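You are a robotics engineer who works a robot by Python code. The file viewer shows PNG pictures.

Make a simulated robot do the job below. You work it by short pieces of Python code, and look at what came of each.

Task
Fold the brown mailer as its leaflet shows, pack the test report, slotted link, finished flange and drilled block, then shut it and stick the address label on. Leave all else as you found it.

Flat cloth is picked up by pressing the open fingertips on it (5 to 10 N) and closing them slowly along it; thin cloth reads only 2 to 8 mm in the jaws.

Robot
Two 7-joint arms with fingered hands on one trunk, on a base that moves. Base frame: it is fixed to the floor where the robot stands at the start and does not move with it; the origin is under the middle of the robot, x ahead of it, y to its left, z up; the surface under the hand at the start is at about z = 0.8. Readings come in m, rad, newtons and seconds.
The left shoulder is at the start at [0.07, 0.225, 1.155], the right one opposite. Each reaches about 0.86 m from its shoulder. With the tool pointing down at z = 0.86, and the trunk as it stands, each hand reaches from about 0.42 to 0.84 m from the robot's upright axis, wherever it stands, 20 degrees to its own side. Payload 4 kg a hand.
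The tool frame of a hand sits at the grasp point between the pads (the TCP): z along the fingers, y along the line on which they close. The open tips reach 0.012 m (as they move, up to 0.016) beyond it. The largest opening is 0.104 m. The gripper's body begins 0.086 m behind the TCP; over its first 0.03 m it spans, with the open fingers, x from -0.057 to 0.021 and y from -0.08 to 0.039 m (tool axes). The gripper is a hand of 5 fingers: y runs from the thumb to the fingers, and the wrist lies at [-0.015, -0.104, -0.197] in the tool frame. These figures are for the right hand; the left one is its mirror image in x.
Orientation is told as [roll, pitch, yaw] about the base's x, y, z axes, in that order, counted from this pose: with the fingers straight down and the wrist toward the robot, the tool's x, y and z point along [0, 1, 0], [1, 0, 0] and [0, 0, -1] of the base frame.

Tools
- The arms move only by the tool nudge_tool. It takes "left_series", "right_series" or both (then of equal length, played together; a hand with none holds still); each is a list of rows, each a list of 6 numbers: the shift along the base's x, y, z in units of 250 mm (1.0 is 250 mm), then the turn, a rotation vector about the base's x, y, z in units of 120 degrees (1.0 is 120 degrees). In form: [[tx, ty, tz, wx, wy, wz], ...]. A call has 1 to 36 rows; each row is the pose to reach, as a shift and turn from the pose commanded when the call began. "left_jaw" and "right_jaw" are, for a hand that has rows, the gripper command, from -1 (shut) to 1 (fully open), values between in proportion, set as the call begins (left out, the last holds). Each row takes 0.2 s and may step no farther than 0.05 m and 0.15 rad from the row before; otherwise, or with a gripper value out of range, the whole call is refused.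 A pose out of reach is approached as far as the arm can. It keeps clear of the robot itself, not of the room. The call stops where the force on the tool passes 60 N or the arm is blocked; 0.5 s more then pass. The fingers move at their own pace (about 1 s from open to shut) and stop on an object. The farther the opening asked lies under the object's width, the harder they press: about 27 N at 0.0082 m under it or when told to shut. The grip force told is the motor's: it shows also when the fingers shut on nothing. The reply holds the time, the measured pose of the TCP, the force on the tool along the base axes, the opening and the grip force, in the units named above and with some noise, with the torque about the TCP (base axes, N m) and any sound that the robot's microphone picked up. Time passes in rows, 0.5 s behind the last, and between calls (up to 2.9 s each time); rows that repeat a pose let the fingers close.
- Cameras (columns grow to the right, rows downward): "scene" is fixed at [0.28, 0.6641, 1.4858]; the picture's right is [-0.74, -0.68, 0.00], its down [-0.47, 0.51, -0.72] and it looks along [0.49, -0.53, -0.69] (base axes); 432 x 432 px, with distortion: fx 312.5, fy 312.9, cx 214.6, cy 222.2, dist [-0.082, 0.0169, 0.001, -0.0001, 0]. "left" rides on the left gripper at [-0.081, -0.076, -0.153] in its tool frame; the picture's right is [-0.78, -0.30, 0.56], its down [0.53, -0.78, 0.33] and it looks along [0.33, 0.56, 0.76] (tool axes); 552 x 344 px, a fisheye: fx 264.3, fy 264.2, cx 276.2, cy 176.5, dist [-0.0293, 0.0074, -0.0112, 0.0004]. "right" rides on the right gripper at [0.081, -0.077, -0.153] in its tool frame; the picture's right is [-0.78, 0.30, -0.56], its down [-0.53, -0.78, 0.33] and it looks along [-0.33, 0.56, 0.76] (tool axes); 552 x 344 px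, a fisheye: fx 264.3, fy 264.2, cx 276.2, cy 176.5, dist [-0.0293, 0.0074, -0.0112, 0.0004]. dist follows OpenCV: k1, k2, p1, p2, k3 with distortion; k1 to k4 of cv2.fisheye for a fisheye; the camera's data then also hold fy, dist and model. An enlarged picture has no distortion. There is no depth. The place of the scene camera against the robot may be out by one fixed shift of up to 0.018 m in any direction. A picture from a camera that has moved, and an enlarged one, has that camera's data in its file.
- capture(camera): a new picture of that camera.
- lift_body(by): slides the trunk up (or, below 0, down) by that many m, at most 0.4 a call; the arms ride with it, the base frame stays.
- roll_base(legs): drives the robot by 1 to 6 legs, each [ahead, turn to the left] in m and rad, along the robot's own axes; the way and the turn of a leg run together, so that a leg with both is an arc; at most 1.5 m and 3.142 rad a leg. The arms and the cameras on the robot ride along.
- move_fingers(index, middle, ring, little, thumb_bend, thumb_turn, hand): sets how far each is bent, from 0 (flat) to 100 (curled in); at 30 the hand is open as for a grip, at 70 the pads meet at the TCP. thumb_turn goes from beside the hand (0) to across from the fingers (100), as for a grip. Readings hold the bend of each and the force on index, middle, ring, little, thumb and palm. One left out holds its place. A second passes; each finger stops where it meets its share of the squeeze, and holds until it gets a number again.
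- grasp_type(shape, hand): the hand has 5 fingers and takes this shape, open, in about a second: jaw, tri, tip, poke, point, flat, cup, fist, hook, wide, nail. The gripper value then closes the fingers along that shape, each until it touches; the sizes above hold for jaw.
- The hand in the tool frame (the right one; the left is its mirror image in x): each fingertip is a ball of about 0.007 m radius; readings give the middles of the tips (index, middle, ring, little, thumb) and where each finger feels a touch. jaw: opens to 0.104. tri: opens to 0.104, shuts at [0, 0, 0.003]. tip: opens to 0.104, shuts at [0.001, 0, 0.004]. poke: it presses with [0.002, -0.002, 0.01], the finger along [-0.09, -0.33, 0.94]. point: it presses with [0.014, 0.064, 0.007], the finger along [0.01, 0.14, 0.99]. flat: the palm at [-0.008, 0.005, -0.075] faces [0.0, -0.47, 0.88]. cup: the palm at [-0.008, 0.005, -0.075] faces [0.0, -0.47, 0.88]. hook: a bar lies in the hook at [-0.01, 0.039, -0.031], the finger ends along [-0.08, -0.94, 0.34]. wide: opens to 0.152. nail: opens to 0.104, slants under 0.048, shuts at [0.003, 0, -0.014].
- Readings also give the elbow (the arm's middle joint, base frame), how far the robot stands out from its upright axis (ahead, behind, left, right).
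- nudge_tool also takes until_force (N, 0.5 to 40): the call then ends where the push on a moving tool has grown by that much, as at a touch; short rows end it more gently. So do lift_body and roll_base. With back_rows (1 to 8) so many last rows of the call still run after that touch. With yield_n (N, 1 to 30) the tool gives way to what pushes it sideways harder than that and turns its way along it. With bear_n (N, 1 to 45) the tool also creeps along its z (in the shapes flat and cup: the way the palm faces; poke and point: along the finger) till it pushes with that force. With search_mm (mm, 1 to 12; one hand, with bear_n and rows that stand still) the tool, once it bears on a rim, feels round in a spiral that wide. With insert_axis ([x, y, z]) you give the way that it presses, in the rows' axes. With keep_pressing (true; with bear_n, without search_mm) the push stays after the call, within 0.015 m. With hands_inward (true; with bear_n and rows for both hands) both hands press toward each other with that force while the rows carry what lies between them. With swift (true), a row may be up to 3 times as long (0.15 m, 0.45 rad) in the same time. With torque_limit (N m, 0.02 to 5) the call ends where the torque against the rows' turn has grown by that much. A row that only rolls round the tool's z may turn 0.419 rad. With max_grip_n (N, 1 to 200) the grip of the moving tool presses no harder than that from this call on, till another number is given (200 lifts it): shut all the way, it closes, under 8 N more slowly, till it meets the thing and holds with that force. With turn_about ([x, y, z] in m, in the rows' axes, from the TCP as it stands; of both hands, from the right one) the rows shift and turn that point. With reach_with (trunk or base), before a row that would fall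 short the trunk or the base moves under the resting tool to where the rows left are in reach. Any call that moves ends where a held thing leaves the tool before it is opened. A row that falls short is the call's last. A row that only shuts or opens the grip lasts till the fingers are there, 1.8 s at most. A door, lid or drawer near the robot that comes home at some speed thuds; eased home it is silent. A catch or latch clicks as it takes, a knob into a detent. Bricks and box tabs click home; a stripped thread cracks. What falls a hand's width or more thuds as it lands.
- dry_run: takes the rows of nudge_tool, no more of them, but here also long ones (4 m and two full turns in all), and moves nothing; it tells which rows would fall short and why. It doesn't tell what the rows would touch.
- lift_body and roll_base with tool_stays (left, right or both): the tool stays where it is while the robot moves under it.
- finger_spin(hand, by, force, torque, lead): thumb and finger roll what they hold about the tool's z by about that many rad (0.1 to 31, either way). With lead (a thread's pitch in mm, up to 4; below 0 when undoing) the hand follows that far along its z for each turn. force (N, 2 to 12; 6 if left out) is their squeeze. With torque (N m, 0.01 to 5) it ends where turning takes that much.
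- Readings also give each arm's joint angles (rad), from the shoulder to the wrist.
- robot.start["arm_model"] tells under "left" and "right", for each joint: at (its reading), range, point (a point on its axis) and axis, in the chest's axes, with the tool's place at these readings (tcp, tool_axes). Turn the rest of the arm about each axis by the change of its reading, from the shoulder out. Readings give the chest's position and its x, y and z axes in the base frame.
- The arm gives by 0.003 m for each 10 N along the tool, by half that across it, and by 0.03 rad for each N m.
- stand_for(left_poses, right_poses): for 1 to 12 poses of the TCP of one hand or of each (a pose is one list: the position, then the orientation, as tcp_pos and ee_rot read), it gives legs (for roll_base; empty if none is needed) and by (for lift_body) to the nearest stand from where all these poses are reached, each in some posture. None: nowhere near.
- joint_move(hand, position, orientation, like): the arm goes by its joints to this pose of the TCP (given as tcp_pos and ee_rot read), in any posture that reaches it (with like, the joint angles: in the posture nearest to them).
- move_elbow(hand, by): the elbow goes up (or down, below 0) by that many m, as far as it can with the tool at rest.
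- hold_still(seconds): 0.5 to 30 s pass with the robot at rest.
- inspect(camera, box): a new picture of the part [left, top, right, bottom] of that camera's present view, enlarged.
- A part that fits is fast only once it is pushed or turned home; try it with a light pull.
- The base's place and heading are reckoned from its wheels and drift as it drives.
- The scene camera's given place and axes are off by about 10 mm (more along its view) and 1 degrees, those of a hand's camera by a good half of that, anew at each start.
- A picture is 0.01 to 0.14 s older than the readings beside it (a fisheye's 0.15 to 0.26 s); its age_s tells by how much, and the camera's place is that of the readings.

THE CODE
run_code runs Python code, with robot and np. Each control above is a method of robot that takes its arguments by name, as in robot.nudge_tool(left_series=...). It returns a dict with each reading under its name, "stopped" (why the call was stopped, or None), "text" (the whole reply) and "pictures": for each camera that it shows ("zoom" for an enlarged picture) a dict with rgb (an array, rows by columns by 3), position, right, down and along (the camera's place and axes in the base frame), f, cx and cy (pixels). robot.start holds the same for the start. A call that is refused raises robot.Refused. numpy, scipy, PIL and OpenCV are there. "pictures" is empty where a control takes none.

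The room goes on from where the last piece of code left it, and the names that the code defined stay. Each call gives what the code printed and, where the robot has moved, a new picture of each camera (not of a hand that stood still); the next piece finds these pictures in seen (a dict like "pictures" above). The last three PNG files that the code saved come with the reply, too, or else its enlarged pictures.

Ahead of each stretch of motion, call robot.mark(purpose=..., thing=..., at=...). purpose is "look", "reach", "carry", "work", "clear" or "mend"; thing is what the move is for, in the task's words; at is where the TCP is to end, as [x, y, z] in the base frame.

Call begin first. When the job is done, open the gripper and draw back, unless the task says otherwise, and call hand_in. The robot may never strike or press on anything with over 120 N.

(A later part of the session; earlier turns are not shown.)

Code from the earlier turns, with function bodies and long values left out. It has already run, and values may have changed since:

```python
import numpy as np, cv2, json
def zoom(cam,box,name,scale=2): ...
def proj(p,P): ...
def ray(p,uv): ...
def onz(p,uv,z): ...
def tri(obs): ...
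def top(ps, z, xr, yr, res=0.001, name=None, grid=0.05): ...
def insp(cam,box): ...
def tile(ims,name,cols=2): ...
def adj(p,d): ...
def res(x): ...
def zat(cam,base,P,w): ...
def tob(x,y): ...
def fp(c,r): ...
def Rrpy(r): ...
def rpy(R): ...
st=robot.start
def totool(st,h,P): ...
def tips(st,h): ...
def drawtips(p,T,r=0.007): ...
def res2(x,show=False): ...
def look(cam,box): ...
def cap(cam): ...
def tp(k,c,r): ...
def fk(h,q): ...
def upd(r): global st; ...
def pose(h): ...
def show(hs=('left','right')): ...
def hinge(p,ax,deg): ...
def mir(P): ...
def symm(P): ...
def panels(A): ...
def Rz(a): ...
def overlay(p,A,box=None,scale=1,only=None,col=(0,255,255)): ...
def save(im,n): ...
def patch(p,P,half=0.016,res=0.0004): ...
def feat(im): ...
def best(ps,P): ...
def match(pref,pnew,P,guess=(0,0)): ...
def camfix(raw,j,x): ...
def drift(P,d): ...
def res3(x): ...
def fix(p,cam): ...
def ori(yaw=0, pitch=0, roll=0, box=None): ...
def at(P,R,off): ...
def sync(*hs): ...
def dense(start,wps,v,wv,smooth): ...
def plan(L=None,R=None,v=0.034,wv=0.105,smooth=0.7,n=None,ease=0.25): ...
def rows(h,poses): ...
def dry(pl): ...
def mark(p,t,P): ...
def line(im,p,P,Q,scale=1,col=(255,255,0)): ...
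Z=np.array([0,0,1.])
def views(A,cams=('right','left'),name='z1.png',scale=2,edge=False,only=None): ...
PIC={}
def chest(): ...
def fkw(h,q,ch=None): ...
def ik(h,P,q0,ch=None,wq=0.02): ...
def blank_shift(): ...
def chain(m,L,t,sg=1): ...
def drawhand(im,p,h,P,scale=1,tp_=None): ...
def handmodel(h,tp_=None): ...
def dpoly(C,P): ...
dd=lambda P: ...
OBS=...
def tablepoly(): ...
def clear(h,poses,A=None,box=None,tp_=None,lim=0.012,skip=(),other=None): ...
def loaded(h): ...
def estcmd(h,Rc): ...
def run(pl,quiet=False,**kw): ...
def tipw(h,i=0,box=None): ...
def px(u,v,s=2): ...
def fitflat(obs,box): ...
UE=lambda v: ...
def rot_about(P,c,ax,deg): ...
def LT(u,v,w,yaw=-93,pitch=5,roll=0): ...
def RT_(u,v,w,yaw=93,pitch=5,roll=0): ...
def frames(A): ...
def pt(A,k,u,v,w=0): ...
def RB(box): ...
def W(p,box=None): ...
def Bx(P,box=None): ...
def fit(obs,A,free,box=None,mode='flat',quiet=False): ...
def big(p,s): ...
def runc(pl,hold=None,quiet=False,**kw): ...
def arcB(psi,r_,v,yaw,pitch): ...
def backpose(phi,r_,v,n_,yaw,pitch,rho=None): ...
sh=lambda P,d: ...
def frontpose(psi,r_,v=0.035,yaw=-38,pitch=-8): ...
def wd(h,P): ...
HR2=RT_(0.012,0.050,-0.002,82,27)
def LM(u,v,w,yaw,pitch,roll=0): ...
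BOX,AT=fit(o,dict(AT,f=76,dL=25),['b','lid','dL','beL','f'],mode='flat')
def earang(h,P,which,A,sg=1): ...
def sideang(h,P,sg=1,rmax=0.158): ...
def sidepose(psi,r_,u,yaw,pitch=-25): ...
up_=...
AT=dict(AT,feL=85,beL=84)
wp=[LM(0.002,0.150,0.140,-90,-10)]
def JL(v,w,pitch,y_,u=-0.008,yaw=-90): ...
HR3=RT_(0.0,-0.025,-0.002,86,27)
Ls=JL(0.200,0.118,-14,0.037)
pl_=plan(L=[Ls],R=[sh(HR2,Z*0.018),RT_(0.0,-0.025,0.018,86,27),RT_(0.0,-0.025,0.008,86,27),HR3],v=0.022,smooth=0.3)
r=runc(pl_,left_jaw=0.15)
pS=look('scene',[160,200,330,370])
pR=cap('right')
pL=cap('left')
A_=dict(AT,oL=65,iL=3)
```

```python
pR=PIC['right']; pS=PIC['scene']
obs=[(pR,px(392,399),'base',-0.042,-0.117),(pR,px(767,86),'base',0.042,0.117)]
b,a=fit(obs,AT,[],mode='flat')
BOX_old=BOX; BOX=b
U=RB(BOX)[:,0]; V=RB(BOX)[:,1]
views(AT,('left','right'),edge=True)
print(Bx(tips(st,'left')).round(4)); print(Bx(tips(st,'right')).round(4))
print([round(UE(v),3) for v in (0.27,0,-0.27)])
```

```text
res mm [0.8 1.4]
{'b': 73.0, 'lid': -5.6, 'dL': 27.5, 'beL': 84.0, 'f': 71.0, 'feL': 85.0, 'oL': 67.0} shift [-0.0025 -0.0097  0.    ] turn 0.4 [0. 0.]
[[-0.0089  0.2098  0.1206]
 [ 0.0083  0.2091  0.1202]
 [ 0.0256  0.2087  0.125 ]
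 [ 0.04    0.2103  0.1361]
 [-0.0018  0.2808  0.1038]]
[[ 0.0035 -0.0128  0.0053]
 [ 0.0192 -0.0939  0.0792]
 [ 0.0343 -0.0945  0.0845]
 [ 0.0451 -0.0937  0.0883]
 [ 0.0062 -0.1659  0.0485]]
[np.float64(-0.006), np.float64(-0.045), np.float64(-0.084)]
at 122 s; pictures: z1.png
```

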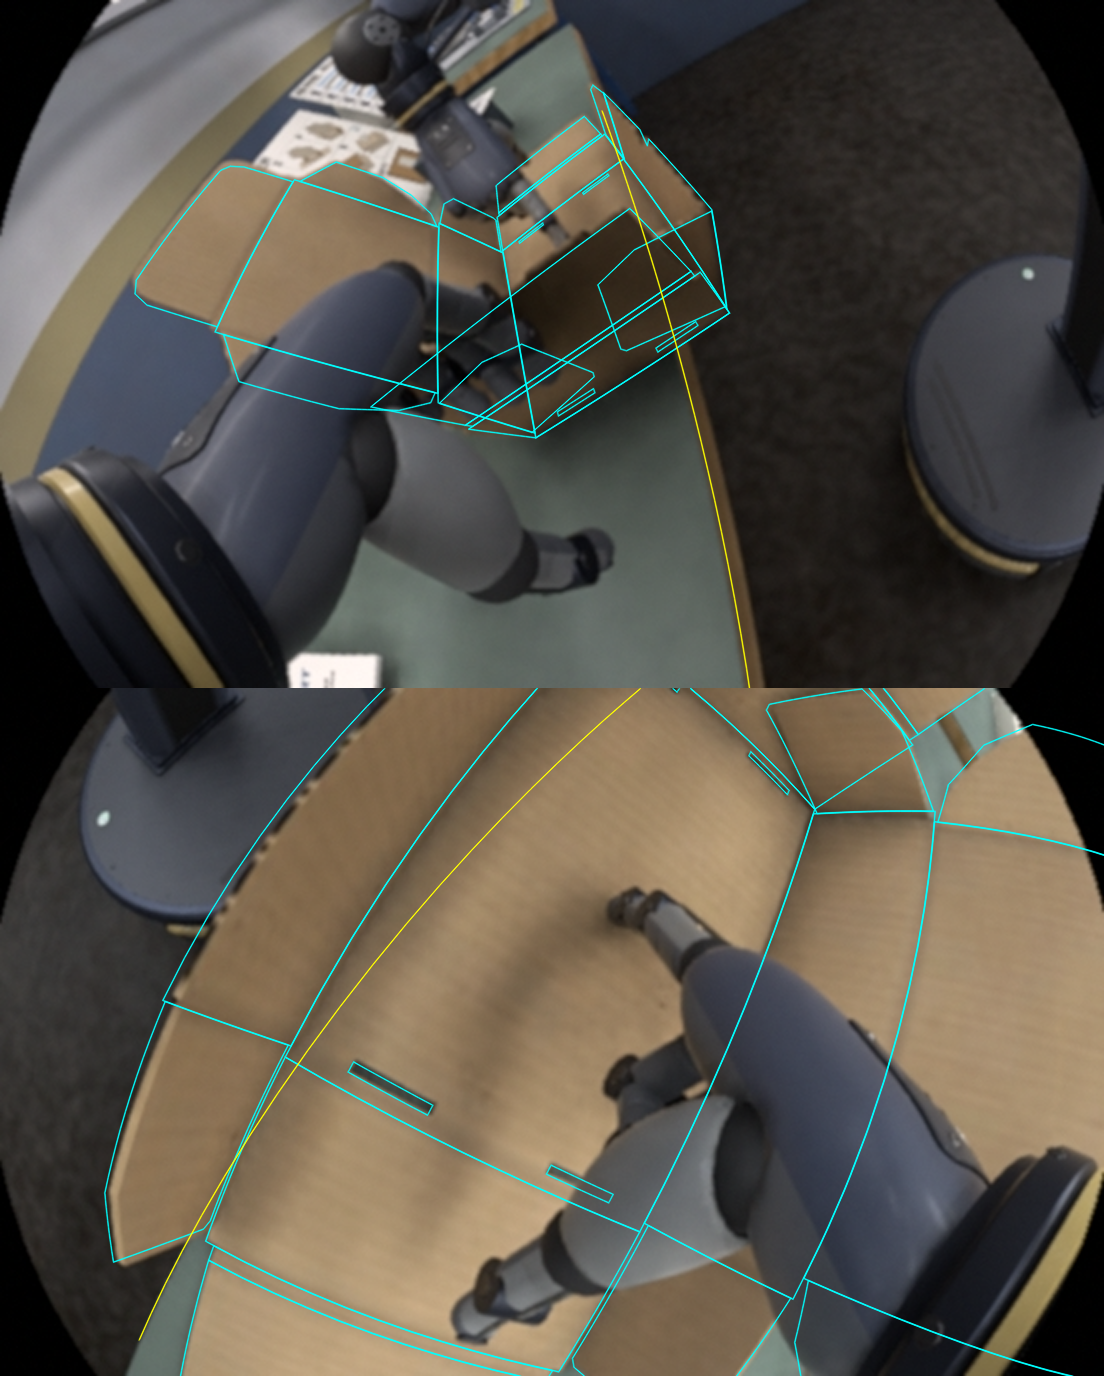

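```python
p1=look('left',[190,50,400,260]); p2=look('scene',[180,240,310,370])
print(p1['rgb'].shape,p2['rgb'].shape)
def ov(p,A,only=None,S=700):
    s=S/p['rgb'].shape[0]; return overlay(p,A,scale=s,only=only), big(p,s)
a1,b1=ov(p1,AT,['base','oL','iL','sL','f','feL']); a2,b2=ov(p2,AT,['base','oL','iL','sL','f','feL','beL'])
g=lambda im:np.clip(255*(im/255.)**0.6,0,255).astype(np.uint8)
tile([g(a1),g(b1),g(a2),g(b2)],'z1.png',2)
```

```text
(552, 552, 3) (432, 432, 3)
at 122 s; pictures: z1.png
```

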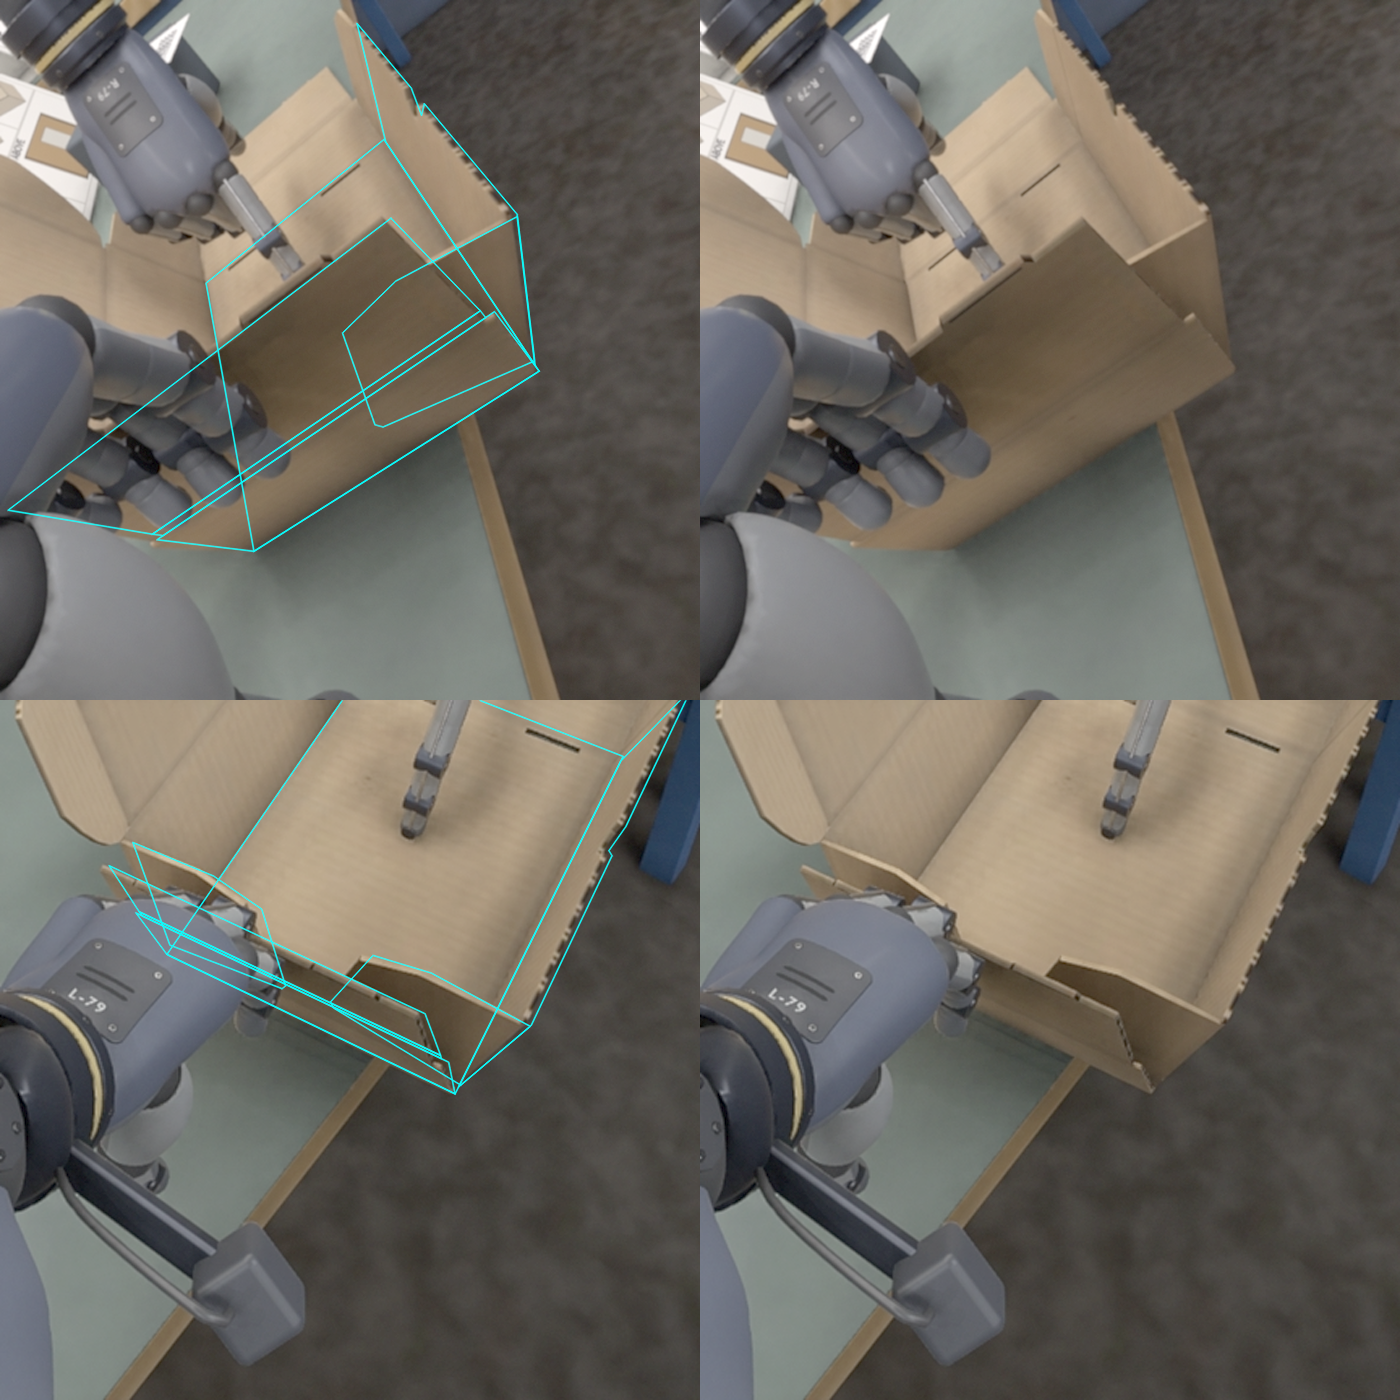

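```python
y_=0.037
B1=[JL(0.160,0.132,-14,y_),JL(0.124,0.135,-14,y_),JL(0.096,0.130,-14,y_),JL(0.074,0.113,-14,y_),JL(0.064,0.089,-14,y_)]
pl=plan(L=B1,v=0.018)
print(len(pl['left']))
print(clear('left',pl['left'],AT,skip=('oL','iL','sL'),other=[HR3]))
dry(pl)
for P in B1: print(Bx(P[0]+np.array(st['left_fingertips'])@P[1].T)[[1,4]].round(3).tolist())
```

```text
10
{}
DRY every row is in reach
left fingertips at the last pose, as now bent (base frame): [[0.518, 0.233, 0.892], [0.535, 0.236, 0.892], [0.551, 0.24, 0.896], [0.566, 0.246, 0.908], [0.508, 0.304, 0.875]]
[[0.003, 0.16, 0.133], [-0.008, 0.232, 0.116]]
[[0.003, 0.124, 0.136], [-0.008, 0.196, 0.119]]
[[0.003, 0.096, 0.131], [-0.008, 0.168, 0.114]]
[[0.003, 0.074, 0.114], [-0.008, 0.146, 0.097]]
[[0.003, 0.064, 0.09], [-0.008, 0.136, 0.073]]
at 122 s; pictures: scene
```

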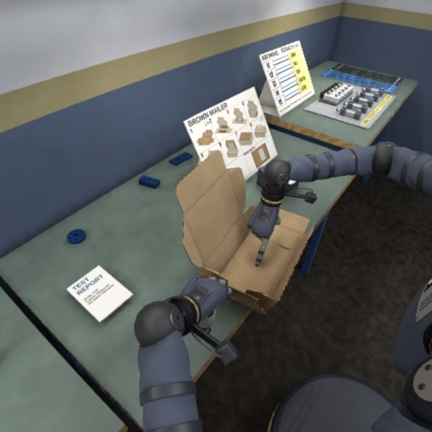

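```python
mark('work','left inner wall of the mailer',B1[-1][0])
r=runc(pl,hold={'right':HR3})
print(Bx(tips(st,'left')).round(4)); print(tipw('right'))
AT.update(oL=90,iL=90,f=80,b=80,feL=90,beL=90)
views(AT,('left','right'))
p2=look('scene',[170,230,310,370]); save(g(big(p2,2)),'z2.png')
```

```text
left off by [-0.0009  0.0023  0.0092] 0.022
right off by [0.0012 0.0036 0.0052] 0.025
t 124.0 stopped None
left [0.5157, 0.2725, 0.8957] [  0.4 -15.2 -76.9] F [-2.5, 8.7, 15.4] T [-0.56, -0.04, -0.07] ff [14.1, 2.5, 0.1, 0.1, 0.1, 0.1] op 0.0575 q [0.719, 0.702, -0.803, 1.958, 1.438, -1.075, -0.51]
right [0.5809, 0.0687, 0.8262] [-0.2 25.6 98.8] F [0.8, -2.6, 11.5] T [1.05, 0.31, 0.03] ff [11.6, 0.0, 0.0, 0.0, 0.0, 0.1] op 0.1449 q [1.23, 0.632, -1.415, 1.583, 1.433, -1.377, -0.763]
[[-0.0147  0.0695  0.0992]
 [ 0.0035  0.0684  0.1003]
 [ 0.0198  0.0669  0.1046]
 [ 0.034   0.0688  0.1158]
 [-0.0081  0.138   0.0812]]
[ 0.0046 -0.0096  0.0068]
at 124 s; pictures: scene, left, z1.png, z2.png
```

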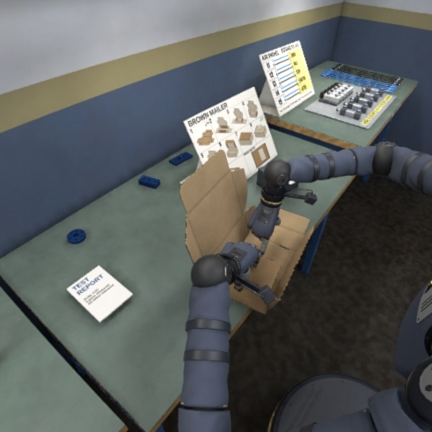

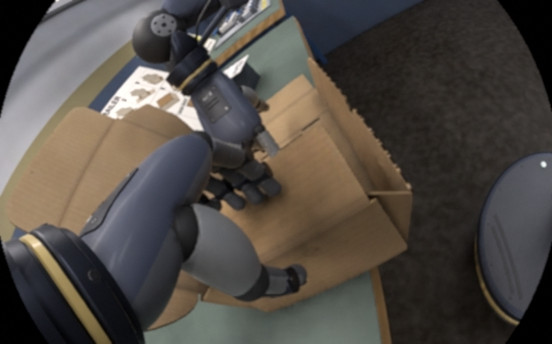

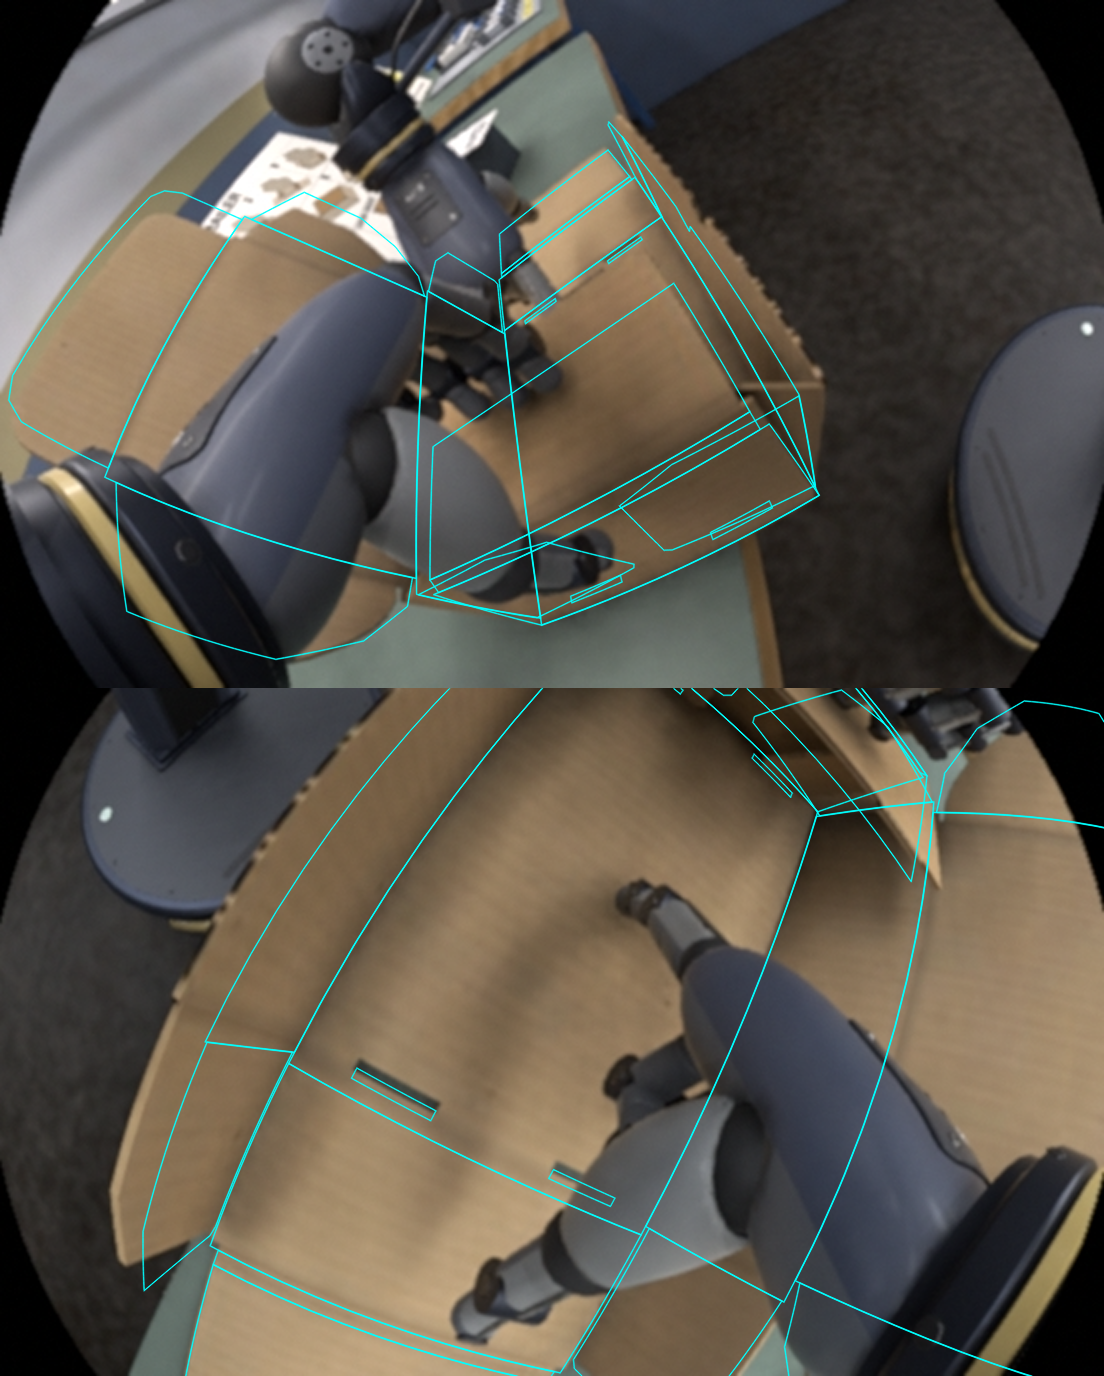

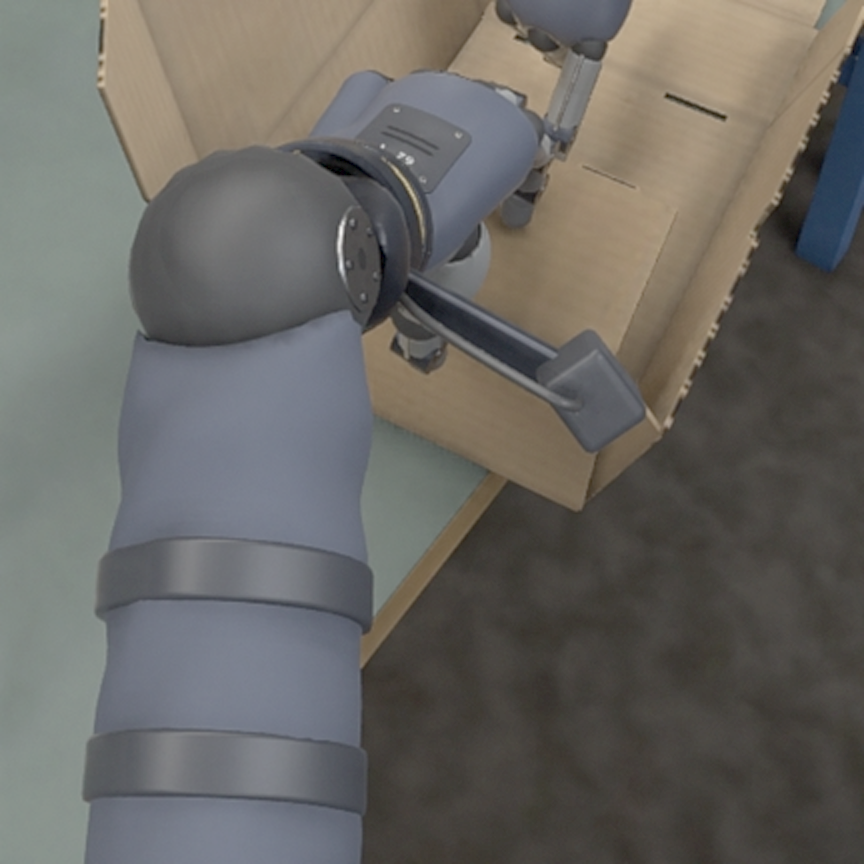

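```python
p1=look('left',[320,130,440,270]); p2=look('right',[330,0,490,130]); p3=look('left',[150,230,290,344]); p4=look('scene',[230,260,300,330])
S=lambda p:g(big(p,700/max(p['rgb'].shape[:2])))
tile([S(p1),S(p2),S(p3),S(p4)],'z1.png',2)
print(st['left_touch'] if 'left_touch' in st else None, [p['rgb'].shape for p in (p1,p2,p3,p4)])
```

```text
[[-0.0099, 0.0346, 0.0104], [0.0071, 0.0354, 0.012], None, None, None] [(552, 552, 3), (552, 552, 3), (552, 552, 3), (432, 432, 3)]
at 124 s; pictures: z1.png
```

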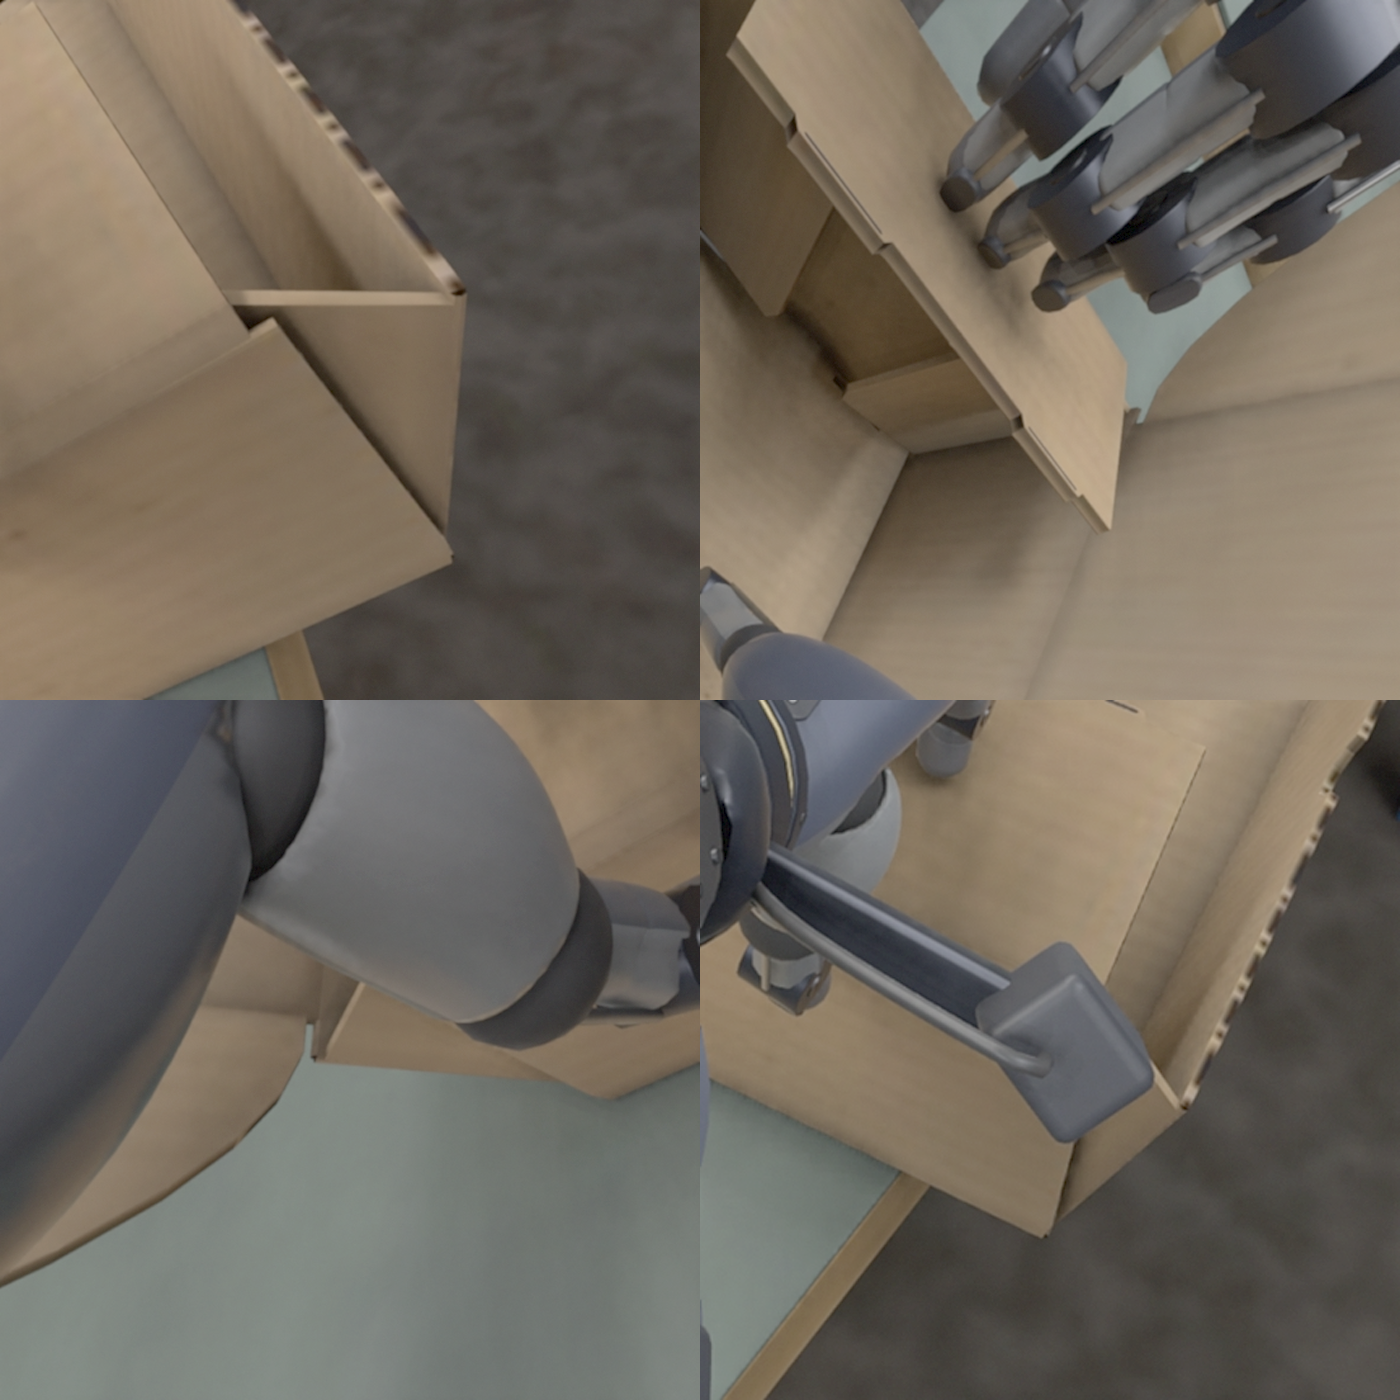

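```python
k_=700/552
q=lambda x,y:((x+.5)/k_-.5,(y+.5)/k_-.5)
_frames0=frames
def frames(A):
    T=_frames0(A); g_=lambda k:A.get(k,0)
    for n,sg in (('L',1),('R',-1)):
        e=g_('e'+n)
        T['s'+n]=T['o'+n]@hinge([0,sg*.202,0],[sg,0,0],g_('i'+n)/2+e); T['i'+n]=T['s'+n]@hinge([0,sg*.209,0],[sg,0,0],g_('i'+n)/2-e)
    return T
obs=[(p1,q(453,559),'oL',-0.080,0.1253),(p1,q(275,318),'oL',-0.080,0.202),(p1,q(37,5),'iL',-0.0735,0.2842),(p1,q(462,290),'f',-0.157,0.121),
(p2,q(728-700,48),'iL',-0.0735,0.2842),(p2,q(1108-700,532),'iL',0.0735,0.2842),(p2,q(775-700,316),'feL',-0.0845,0.195),(p2,q(845-700,390),'beL',0.0845,0.195),(p2,q(908-700,455),'base',0.080,0.121),
(p3,q(315,1058-700),'b',0.157,0.121),(p3,q(608,1098-700),'oL',0.080,0.1253),(p3,q(362,982-700),'oL',0.080,0.202),(PIC['right'],px(397,1085-688),'base',-0.042,-0.117)]
b,a=fit(obs,dict(AT,oL=103,iL=60,f=72,b=73,feL=110,beL=110),['oL','iL','f','b','feL','beL'],mode='flat')
for k,u_ in (('feL',-1),('beL',1)):
    for P in ((0.156,0.121),(0.1517,0.170),(0.1395,0.195)): print(k,pt(a,k,u_*P[0],P[1]).round(4))
for v_,k in ((0.202,'oL'),(0.209,'sL'),(0.2842,'iL')): print(k,pt(a,k,0,v_).round(4))
print(Bx(tips(st,'left'),b).round(4))
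S2=lambda p:g(overlay(p,a,box=b,scale=k_,only=['base','oL','iL','sL','f','b','feL','beL']))
tile([S2(p1),S2(p2),S2(p3)],'z1.png',2)
```

```text
res mm [1.4 1.9 0.9 0.8 1.5 1.6 1.1 0.3 2.  1.2 1.1 5.6 2.7]
{'b': 71.1, 'lid': -5.6, 'dL': 27.5, 'beL': 116.0, 'f': 71.5, 'feL': 117.3, 'oL': 99.2, 'iL': 68.0} shift [0.0005 0.0008 0.    ] turn -0.1 [0. 0.]
feL [-0.1041  0.121   0.0721]
feL [-0.0615  0.0985  0.0818]
feL [-0.0365  0.0871  0.0773]
beL [0.1046 0.121  0.0719]
beL [0.0616 0.0995 0.0821]
beL [0.0363 0.0886 0.0778]
oL [0.     0.1131 0.0757]
sL [0.     0.1083 0.0808]
iL [0.     0.0349 0.0975]
[[-0.0153  0.0687  0.0992]
 [ 0.0029  0.0676  0.1003]
 [ 0.0192  0.0661  0.1046]
 [ 0.0334  0.0681  0.1158]
 [-0.0089  0.1372  0.0812]]
at 124 s; pictures: z1.png
```

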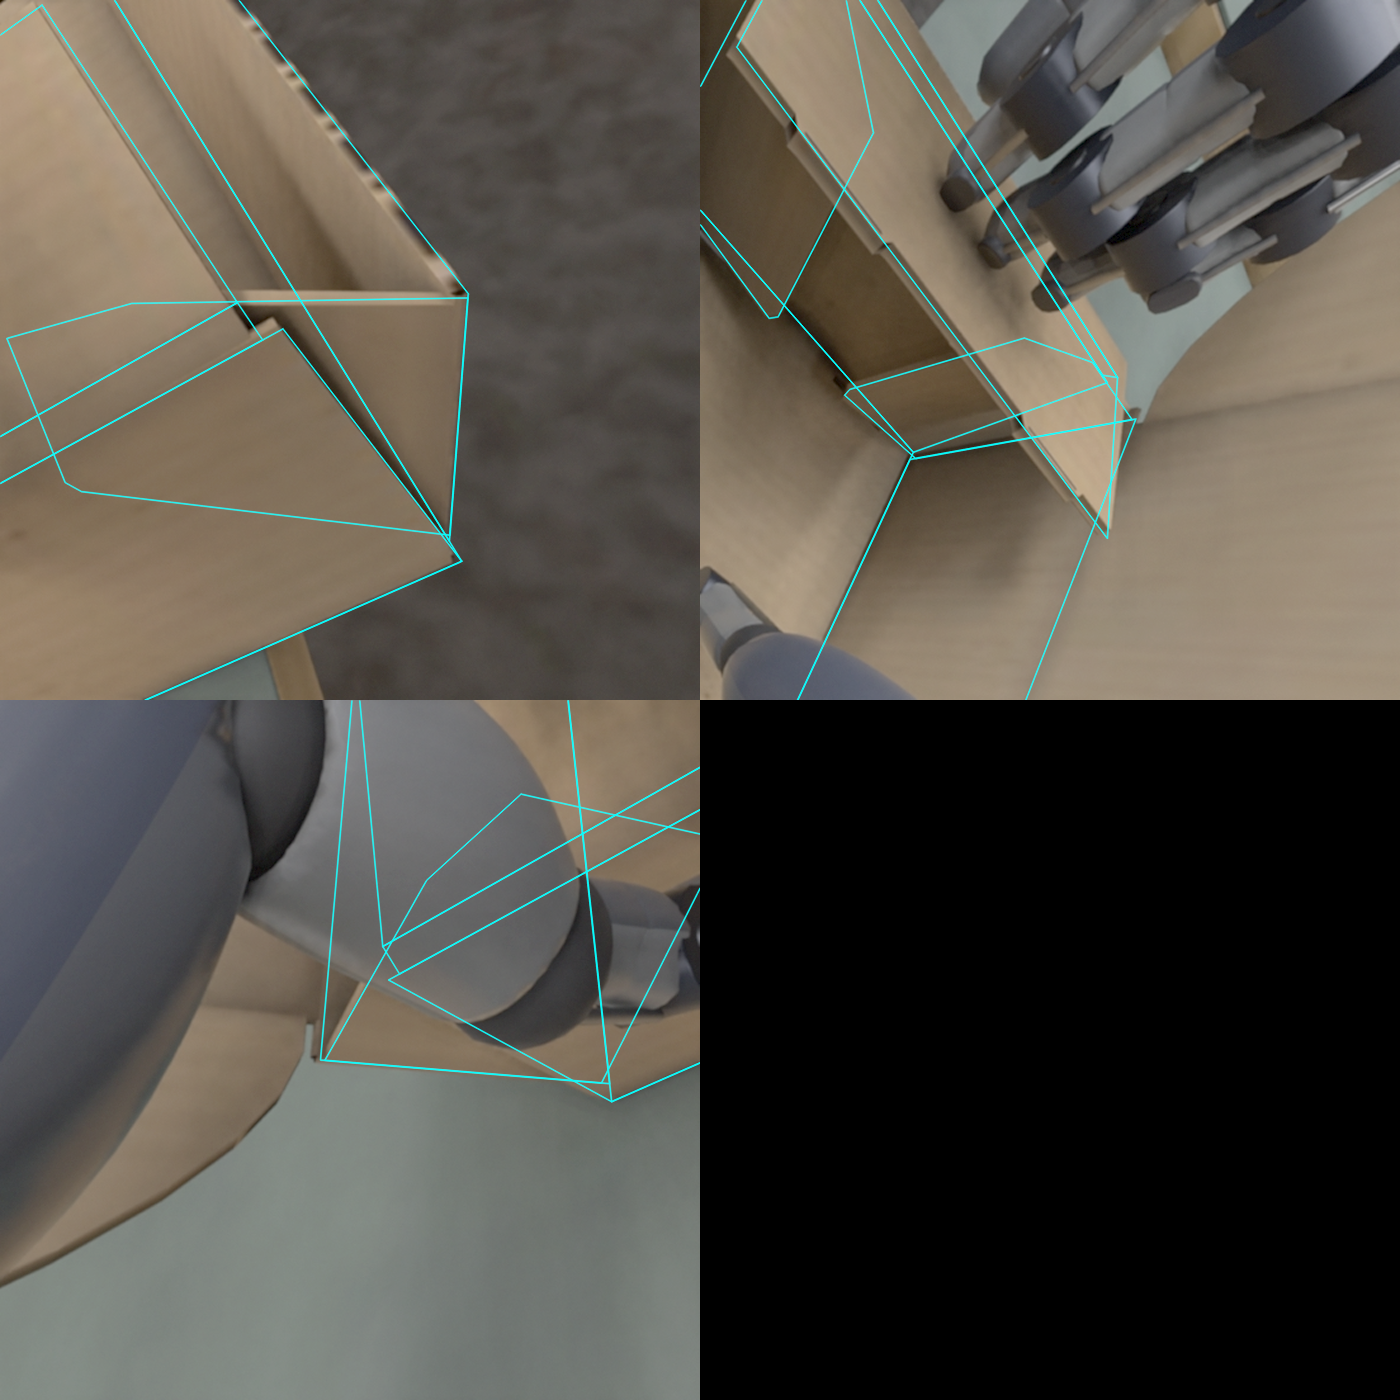

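```python
AT=a
RH=ori(0,0,55)
PRE=(W([-0.052,-0.185,0.115]),RH)
mid1=(W([-0.02,-0.13,0.115]),ori(55,15,25))
up1=sh(HR3,np.array([0,0,0.045]))
L1=JL(0.077,0.087,-14,0.037)
pl=plan(L=[L1,L1],R=[up1,mid1,PRE])
n=len(pl['right']); print(n)
pl0=plan(L=[L1],n=5); pl['left']=pl0['left']+[L1]*(n-5)
print(clear('right',pl['right'],AT,lim=0.02,other=pl['left']))
dry(pl)
qq=np.array(st['right_joint angles'])
for P in pl['right'][1::2]+[(W([0,-0.12,0.09]),ori(0,0,75)),(W([0.055,-0.2,0.055]),RH),(W([0,-0.107,0.055]),RH)]:
    o=ik('right',P,qq); qq=o[0]; print(np.round(qq,2),o[1:])
print([j['range'] for j in robot.start['arm_model']['right']['joints']] if 'joints' in robot.start['arm_model']['right'] else robot.start['arm_model']['right'])
print({k:Bx(P).round(3).tolist() for k,P in OBS.items()})
```

```text
21
{'table': (np.float64(17.5), 'index3', 0), 'base': (np.float64(15.9), 'index3', 0)}
DRY every row is in reach
left fingertips at the last pose, as now bent (base frame): [[0.515, 0.248, 0.889], [0.532, 0.25, 0.891], [0.549, 0.253, 0.894], [0.563, 0.258, 0.906], [0.505, 0.317, 0.873]]
right fingertips at the last pose, as now bent (base frame): [[0.637, -0.009, 0.941], [0.544, -0.071, 0.941], [0.545, -0.084, 0.932], [0.547, -0.093, 0.925], [0.481, -0.031, 0.914]]
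[ 1.29  0.64 -1.39  1.6   1.49 -1.46 -0.71] (np.float64(1.5669428634705341e-06), np.float64(8.011556460483132e-06))
[ 1.29  0.67 -1.35  1.57  1.58 -1.48 -0.62] (np.float64(9.885943481889574e-07), np.float64(9.51558951881546e-06))
[ 1.28  0.7  -1.3   1.54  1.67 -1.48 -0.52] (np.float64(1.0945893481244416e-06), np.float64(1.0497834768227744e-05))
[ 1.27  0.75 -1.26  1.51  1.77 -1.47 -0.4 ] (np.float64(1.4937547425597896e-06), np.float64(1.187677111218792e-05))
[ 1.23  0.82 -1.22  1.52  1.86 -1.43 -0.28] (np.float64(2.331083787362157e-06), np.float64(1.7178479560865977e-05))
[ 1.15  0.94 -1.17  1.58  1.94 -1.29 -0.2 ] (np.float64(3.938336037601184e-06), np.float64(3.279950241779308e-05))
[ 1.06  1.06 -1.14  1.65  2.02 -1.13 -0.13] (np.float64(4.2461714841419886e-06), np.float64(3.786510827773525e-05))
[ 0.97  1.18 -1.11  1.72  2.12 -0.95 -0.09] (np.float64(4.3370012411553694e-06), np.float64(4.1120904028146226e-05))
[ 0.87  1.27 -1.1   1.78  2.23 -0.78 -0.08] (np.float64(4.444997436409544e-06), np.float64(4.47443396775438e-05))
[ 0.78  1.36 -1.09  1.84  2.36 -0.61 -0.1 ] (np.float64(5.159885202897291e-06), np.float64(5.5145330619963605e-05))
[ 0.54  1.05 -0.91  1.64  2.65 -0.59 -0.28] (np.float64(8.967674326423155e-06), np.float64(0.000124934441714053))
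[ 0.82  1.01 -1.07  1.37  2.33 -0.71 -0.19] (np.float64(9.668820790860442e-06), np.float64(9.58714951049481e-05))
[ 0.83  1.11 -1.25  1.78  2.14 -0.37  0.08] (np.float64(2.1315120434911167e-05), np.float64(0.00024113011882211197))
{'at': [1.65806, 0.38362, -1.39173, 1.58581, -2.0848, 1.53449, -1.97624], 'range': [[-1.15192, 2.96706], [-0.40143, 2.56563], [-2.56563, 2.56563], [0.03491, 2.51327], [-2.86234, 2.86234], [-2.00713, 2.00713], [-3.00197, 3.00197]], 'point': [[0.0698, -0.1552, 0.0001], [0.0698, -0.2252, 0.0], [0.1612, -0.2622, 0.0081], [0.3817, -0.3304, 0.031], [0.4337, -0.2465, 0.0534], [0.5048, -0.053, 0.0973], [0.5379, -0.053, 0.0534]], 'axis': [[0.0, -1.0, -0.0001], [0.0874, 0.0001, -0.9962], [0.9238, -0.3742, 0.081], [-0.1524, -0.1654, 0.9744], [0.3373, 0.918, 0.2086], [-0.734, 0.3952, -0.5524], [0.6014, 0.0001, -0.799]], 'slides': [False, False, False, False, False, False, False], 'tcp': [0.6091, -0.038, -0.1], 'tool_axes': [[0.0006, 1.0, 0.0006], [1.0, -0.0006, -0.0006], [-0.0006, 0.0006, -1.0]]}
{'report': [[0.388, 0.229, 0.018], [0.241, 0.254, 0.018], [0.259, 0.358, 0.018], [0.407, 0.332, 0.018]], 'leaflet': [[0.239, -0.208, 0.001], [0.389, -0.228, 0.262], [0.323, -0.641, 0.262], [0.173, -0.621, 0.001]], 'stand': [[0.071, -0.335, 0.073], [0.175, -0.37, 0.073], [0.134, -0.504, 0.073], [0.022, -0.458, 0.073]], 'standside': [[0.071, -0.335, 0.073], [0.175, -0.37, 0.073], [0.175, -0.37, -0.002], [0.071, -0.335, -0.002]], 'label': [[0.137, -0.385, 0.073], [0.032, -0.34, 0.073], [0.003, -0.408, 0.073], [0.108, -0.453, 0.073]]}
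at 124 s; pictures: scene
```

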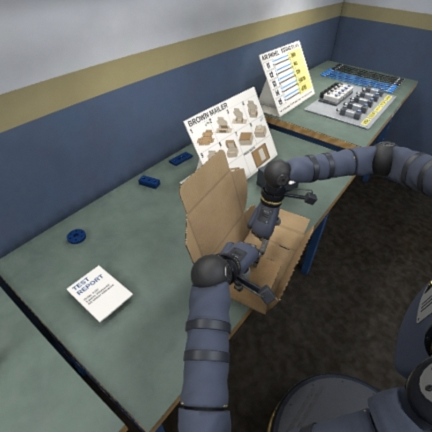

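```python
pl=plan(R=[up1,mid1,PRE],v=0.04,wv=0.125); n=len(pl['right'])
pl0=plan(L=[L1],n=4); pl['left']=pl0['left']+[L1]*(n-4)
mark('reach','front right ear of the mailer',PRE[0])
r=runc(pl)
r=upd(robot.grasp_type(shape='tip',hand='right')); show()
print(st['right_fingertips'],st['right_bend'])
print(Bx(tips(st,'left')).round(4))
views(dict(AT,oL=91,iL=82,feL=103,beL=103),('left','right'))
```

```text
left off by [0.0006 0.0002 0.0079] 0.032
t 128.2 stopped None
left [0.5143, 0.283, 0.8924] [  0.6 -15.7 -76.8] F [-2.4, 4.8, 13.7] T [-0.58, -0.24, 0.0] ff [1.8, 13.1, 0.1, 0.1, 0.0, 0.0] op 0.0619 q [0.714, 0.744, -0.806, 1.97, 1.471, -1.049, -0.534]
right [0.5362, -0.0174, 0.9175] [54.9 -0.1 13.6] F [-0.6, 0.0, 0.7] T [0.03, -0.02, 0.04] ff [0.1, 0.0, 0.2, 0.0, 0.1, 0.1] op 0.1432 q [0.665, 1.391, -0.997, 1.876, 2.414, -0.552, -0.115]
t 129.1 stopped None
left [0.5146, 0.2825, 0.8928] [  0.5 -15.7 -76.9] F [-0.5, 3.4, 14.9] T [-0.58, -0.1, -0.06] ff [9.1, 6.1, 0.0, 0.1, 0.0, 0.0] op 0.0608 q [0.714, 0.744, -0.805, 1.967, 1.475, -1.051, -0.538]
right [0.5365, -0.0172, 0.9171] [54.9 -0.1 13.6] F [-0.3, -0.1, 0.0] T [0.04, 0.01, 0.0] ff [0.1, 0.0, 0.0, 0.0, 0.1, 0.0] op 0.0995 q [0.667, 1.389, -0.998, 1.874, 2.41, -0.552, -0.112]
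[[0.0006, 0.0558, 0.0041], [-0.0091, -0.0039, -0.0477], [-0.0247, -0.0077, -0.0587], [-0.0358, -0.0091, -0.063], [0.0002, -0.06, 0.0009]] [31.0, 94.0, 97.0, 97.0, 32.0, 97.0]
[[-0.0134  0.08    0.0969]
 [ 0.0043  0.0732  0.0974]
 [ 0.021   0.077   0.1021]
 [ 0.0352  0.079   0.1132]
 [-0.007   0.1495  0.0781]]
at 129 s; pictures: scene, right, left, z1.png
```

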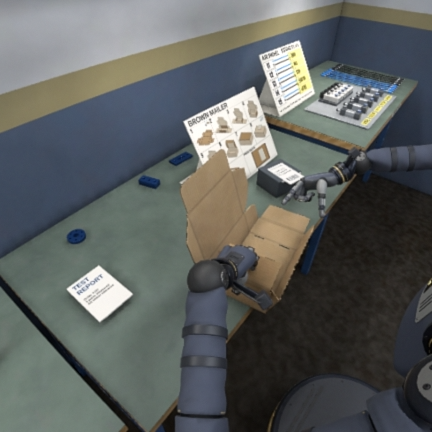

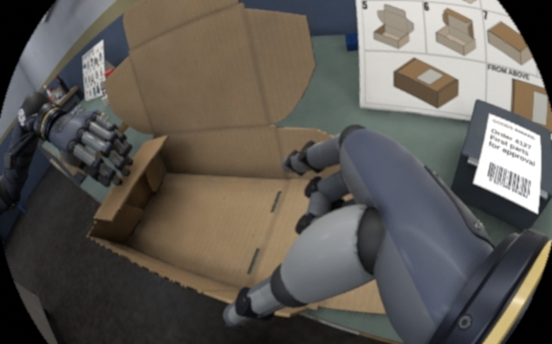

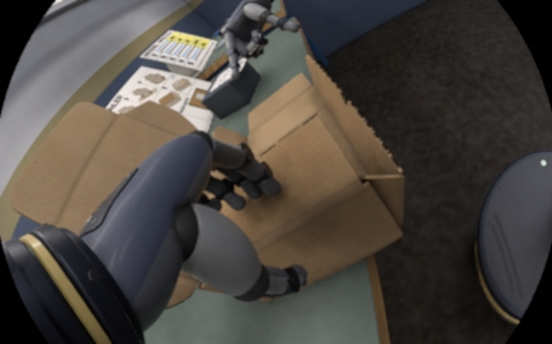

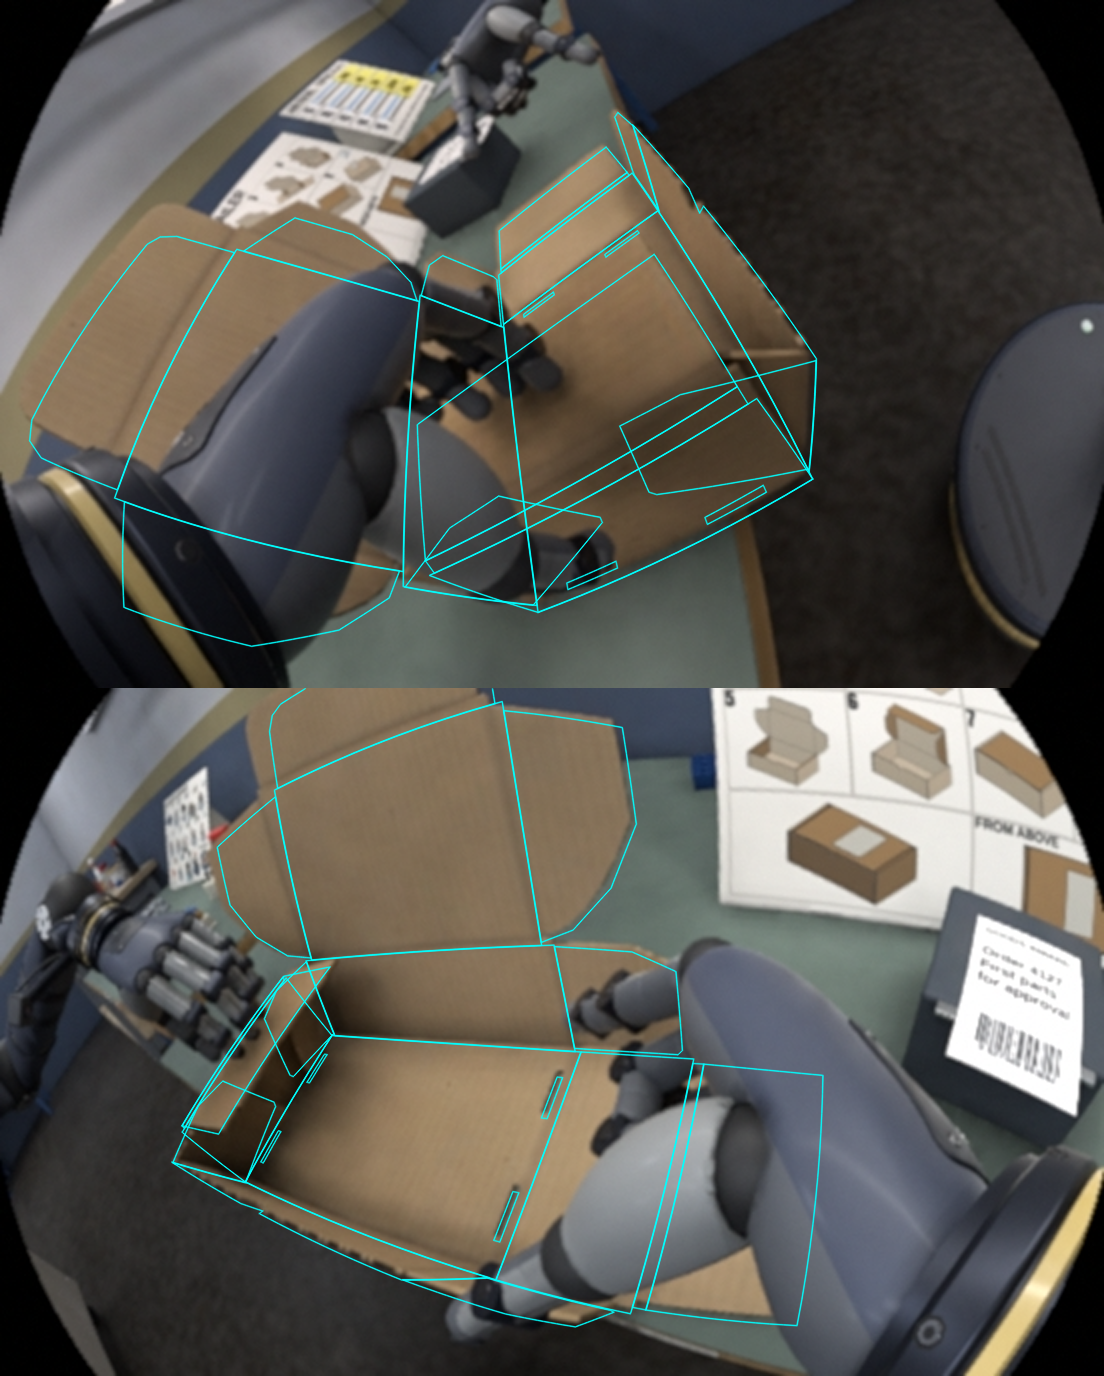

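```python
p1=look('left',[320,130,440,270]); p2=look('right',[70,110,210,270]); p3=look('left',[150,230,290,344]); p4=look('scene',[190,240,290,330])
S=lambda p:g(big(p,700/max(p['rgb'].shape[:2])))
tile([S(p1),S(p2),S(p3),S(p4)],'z1.png',2)
```

```text
at 129 s; pictures: z1.png
```

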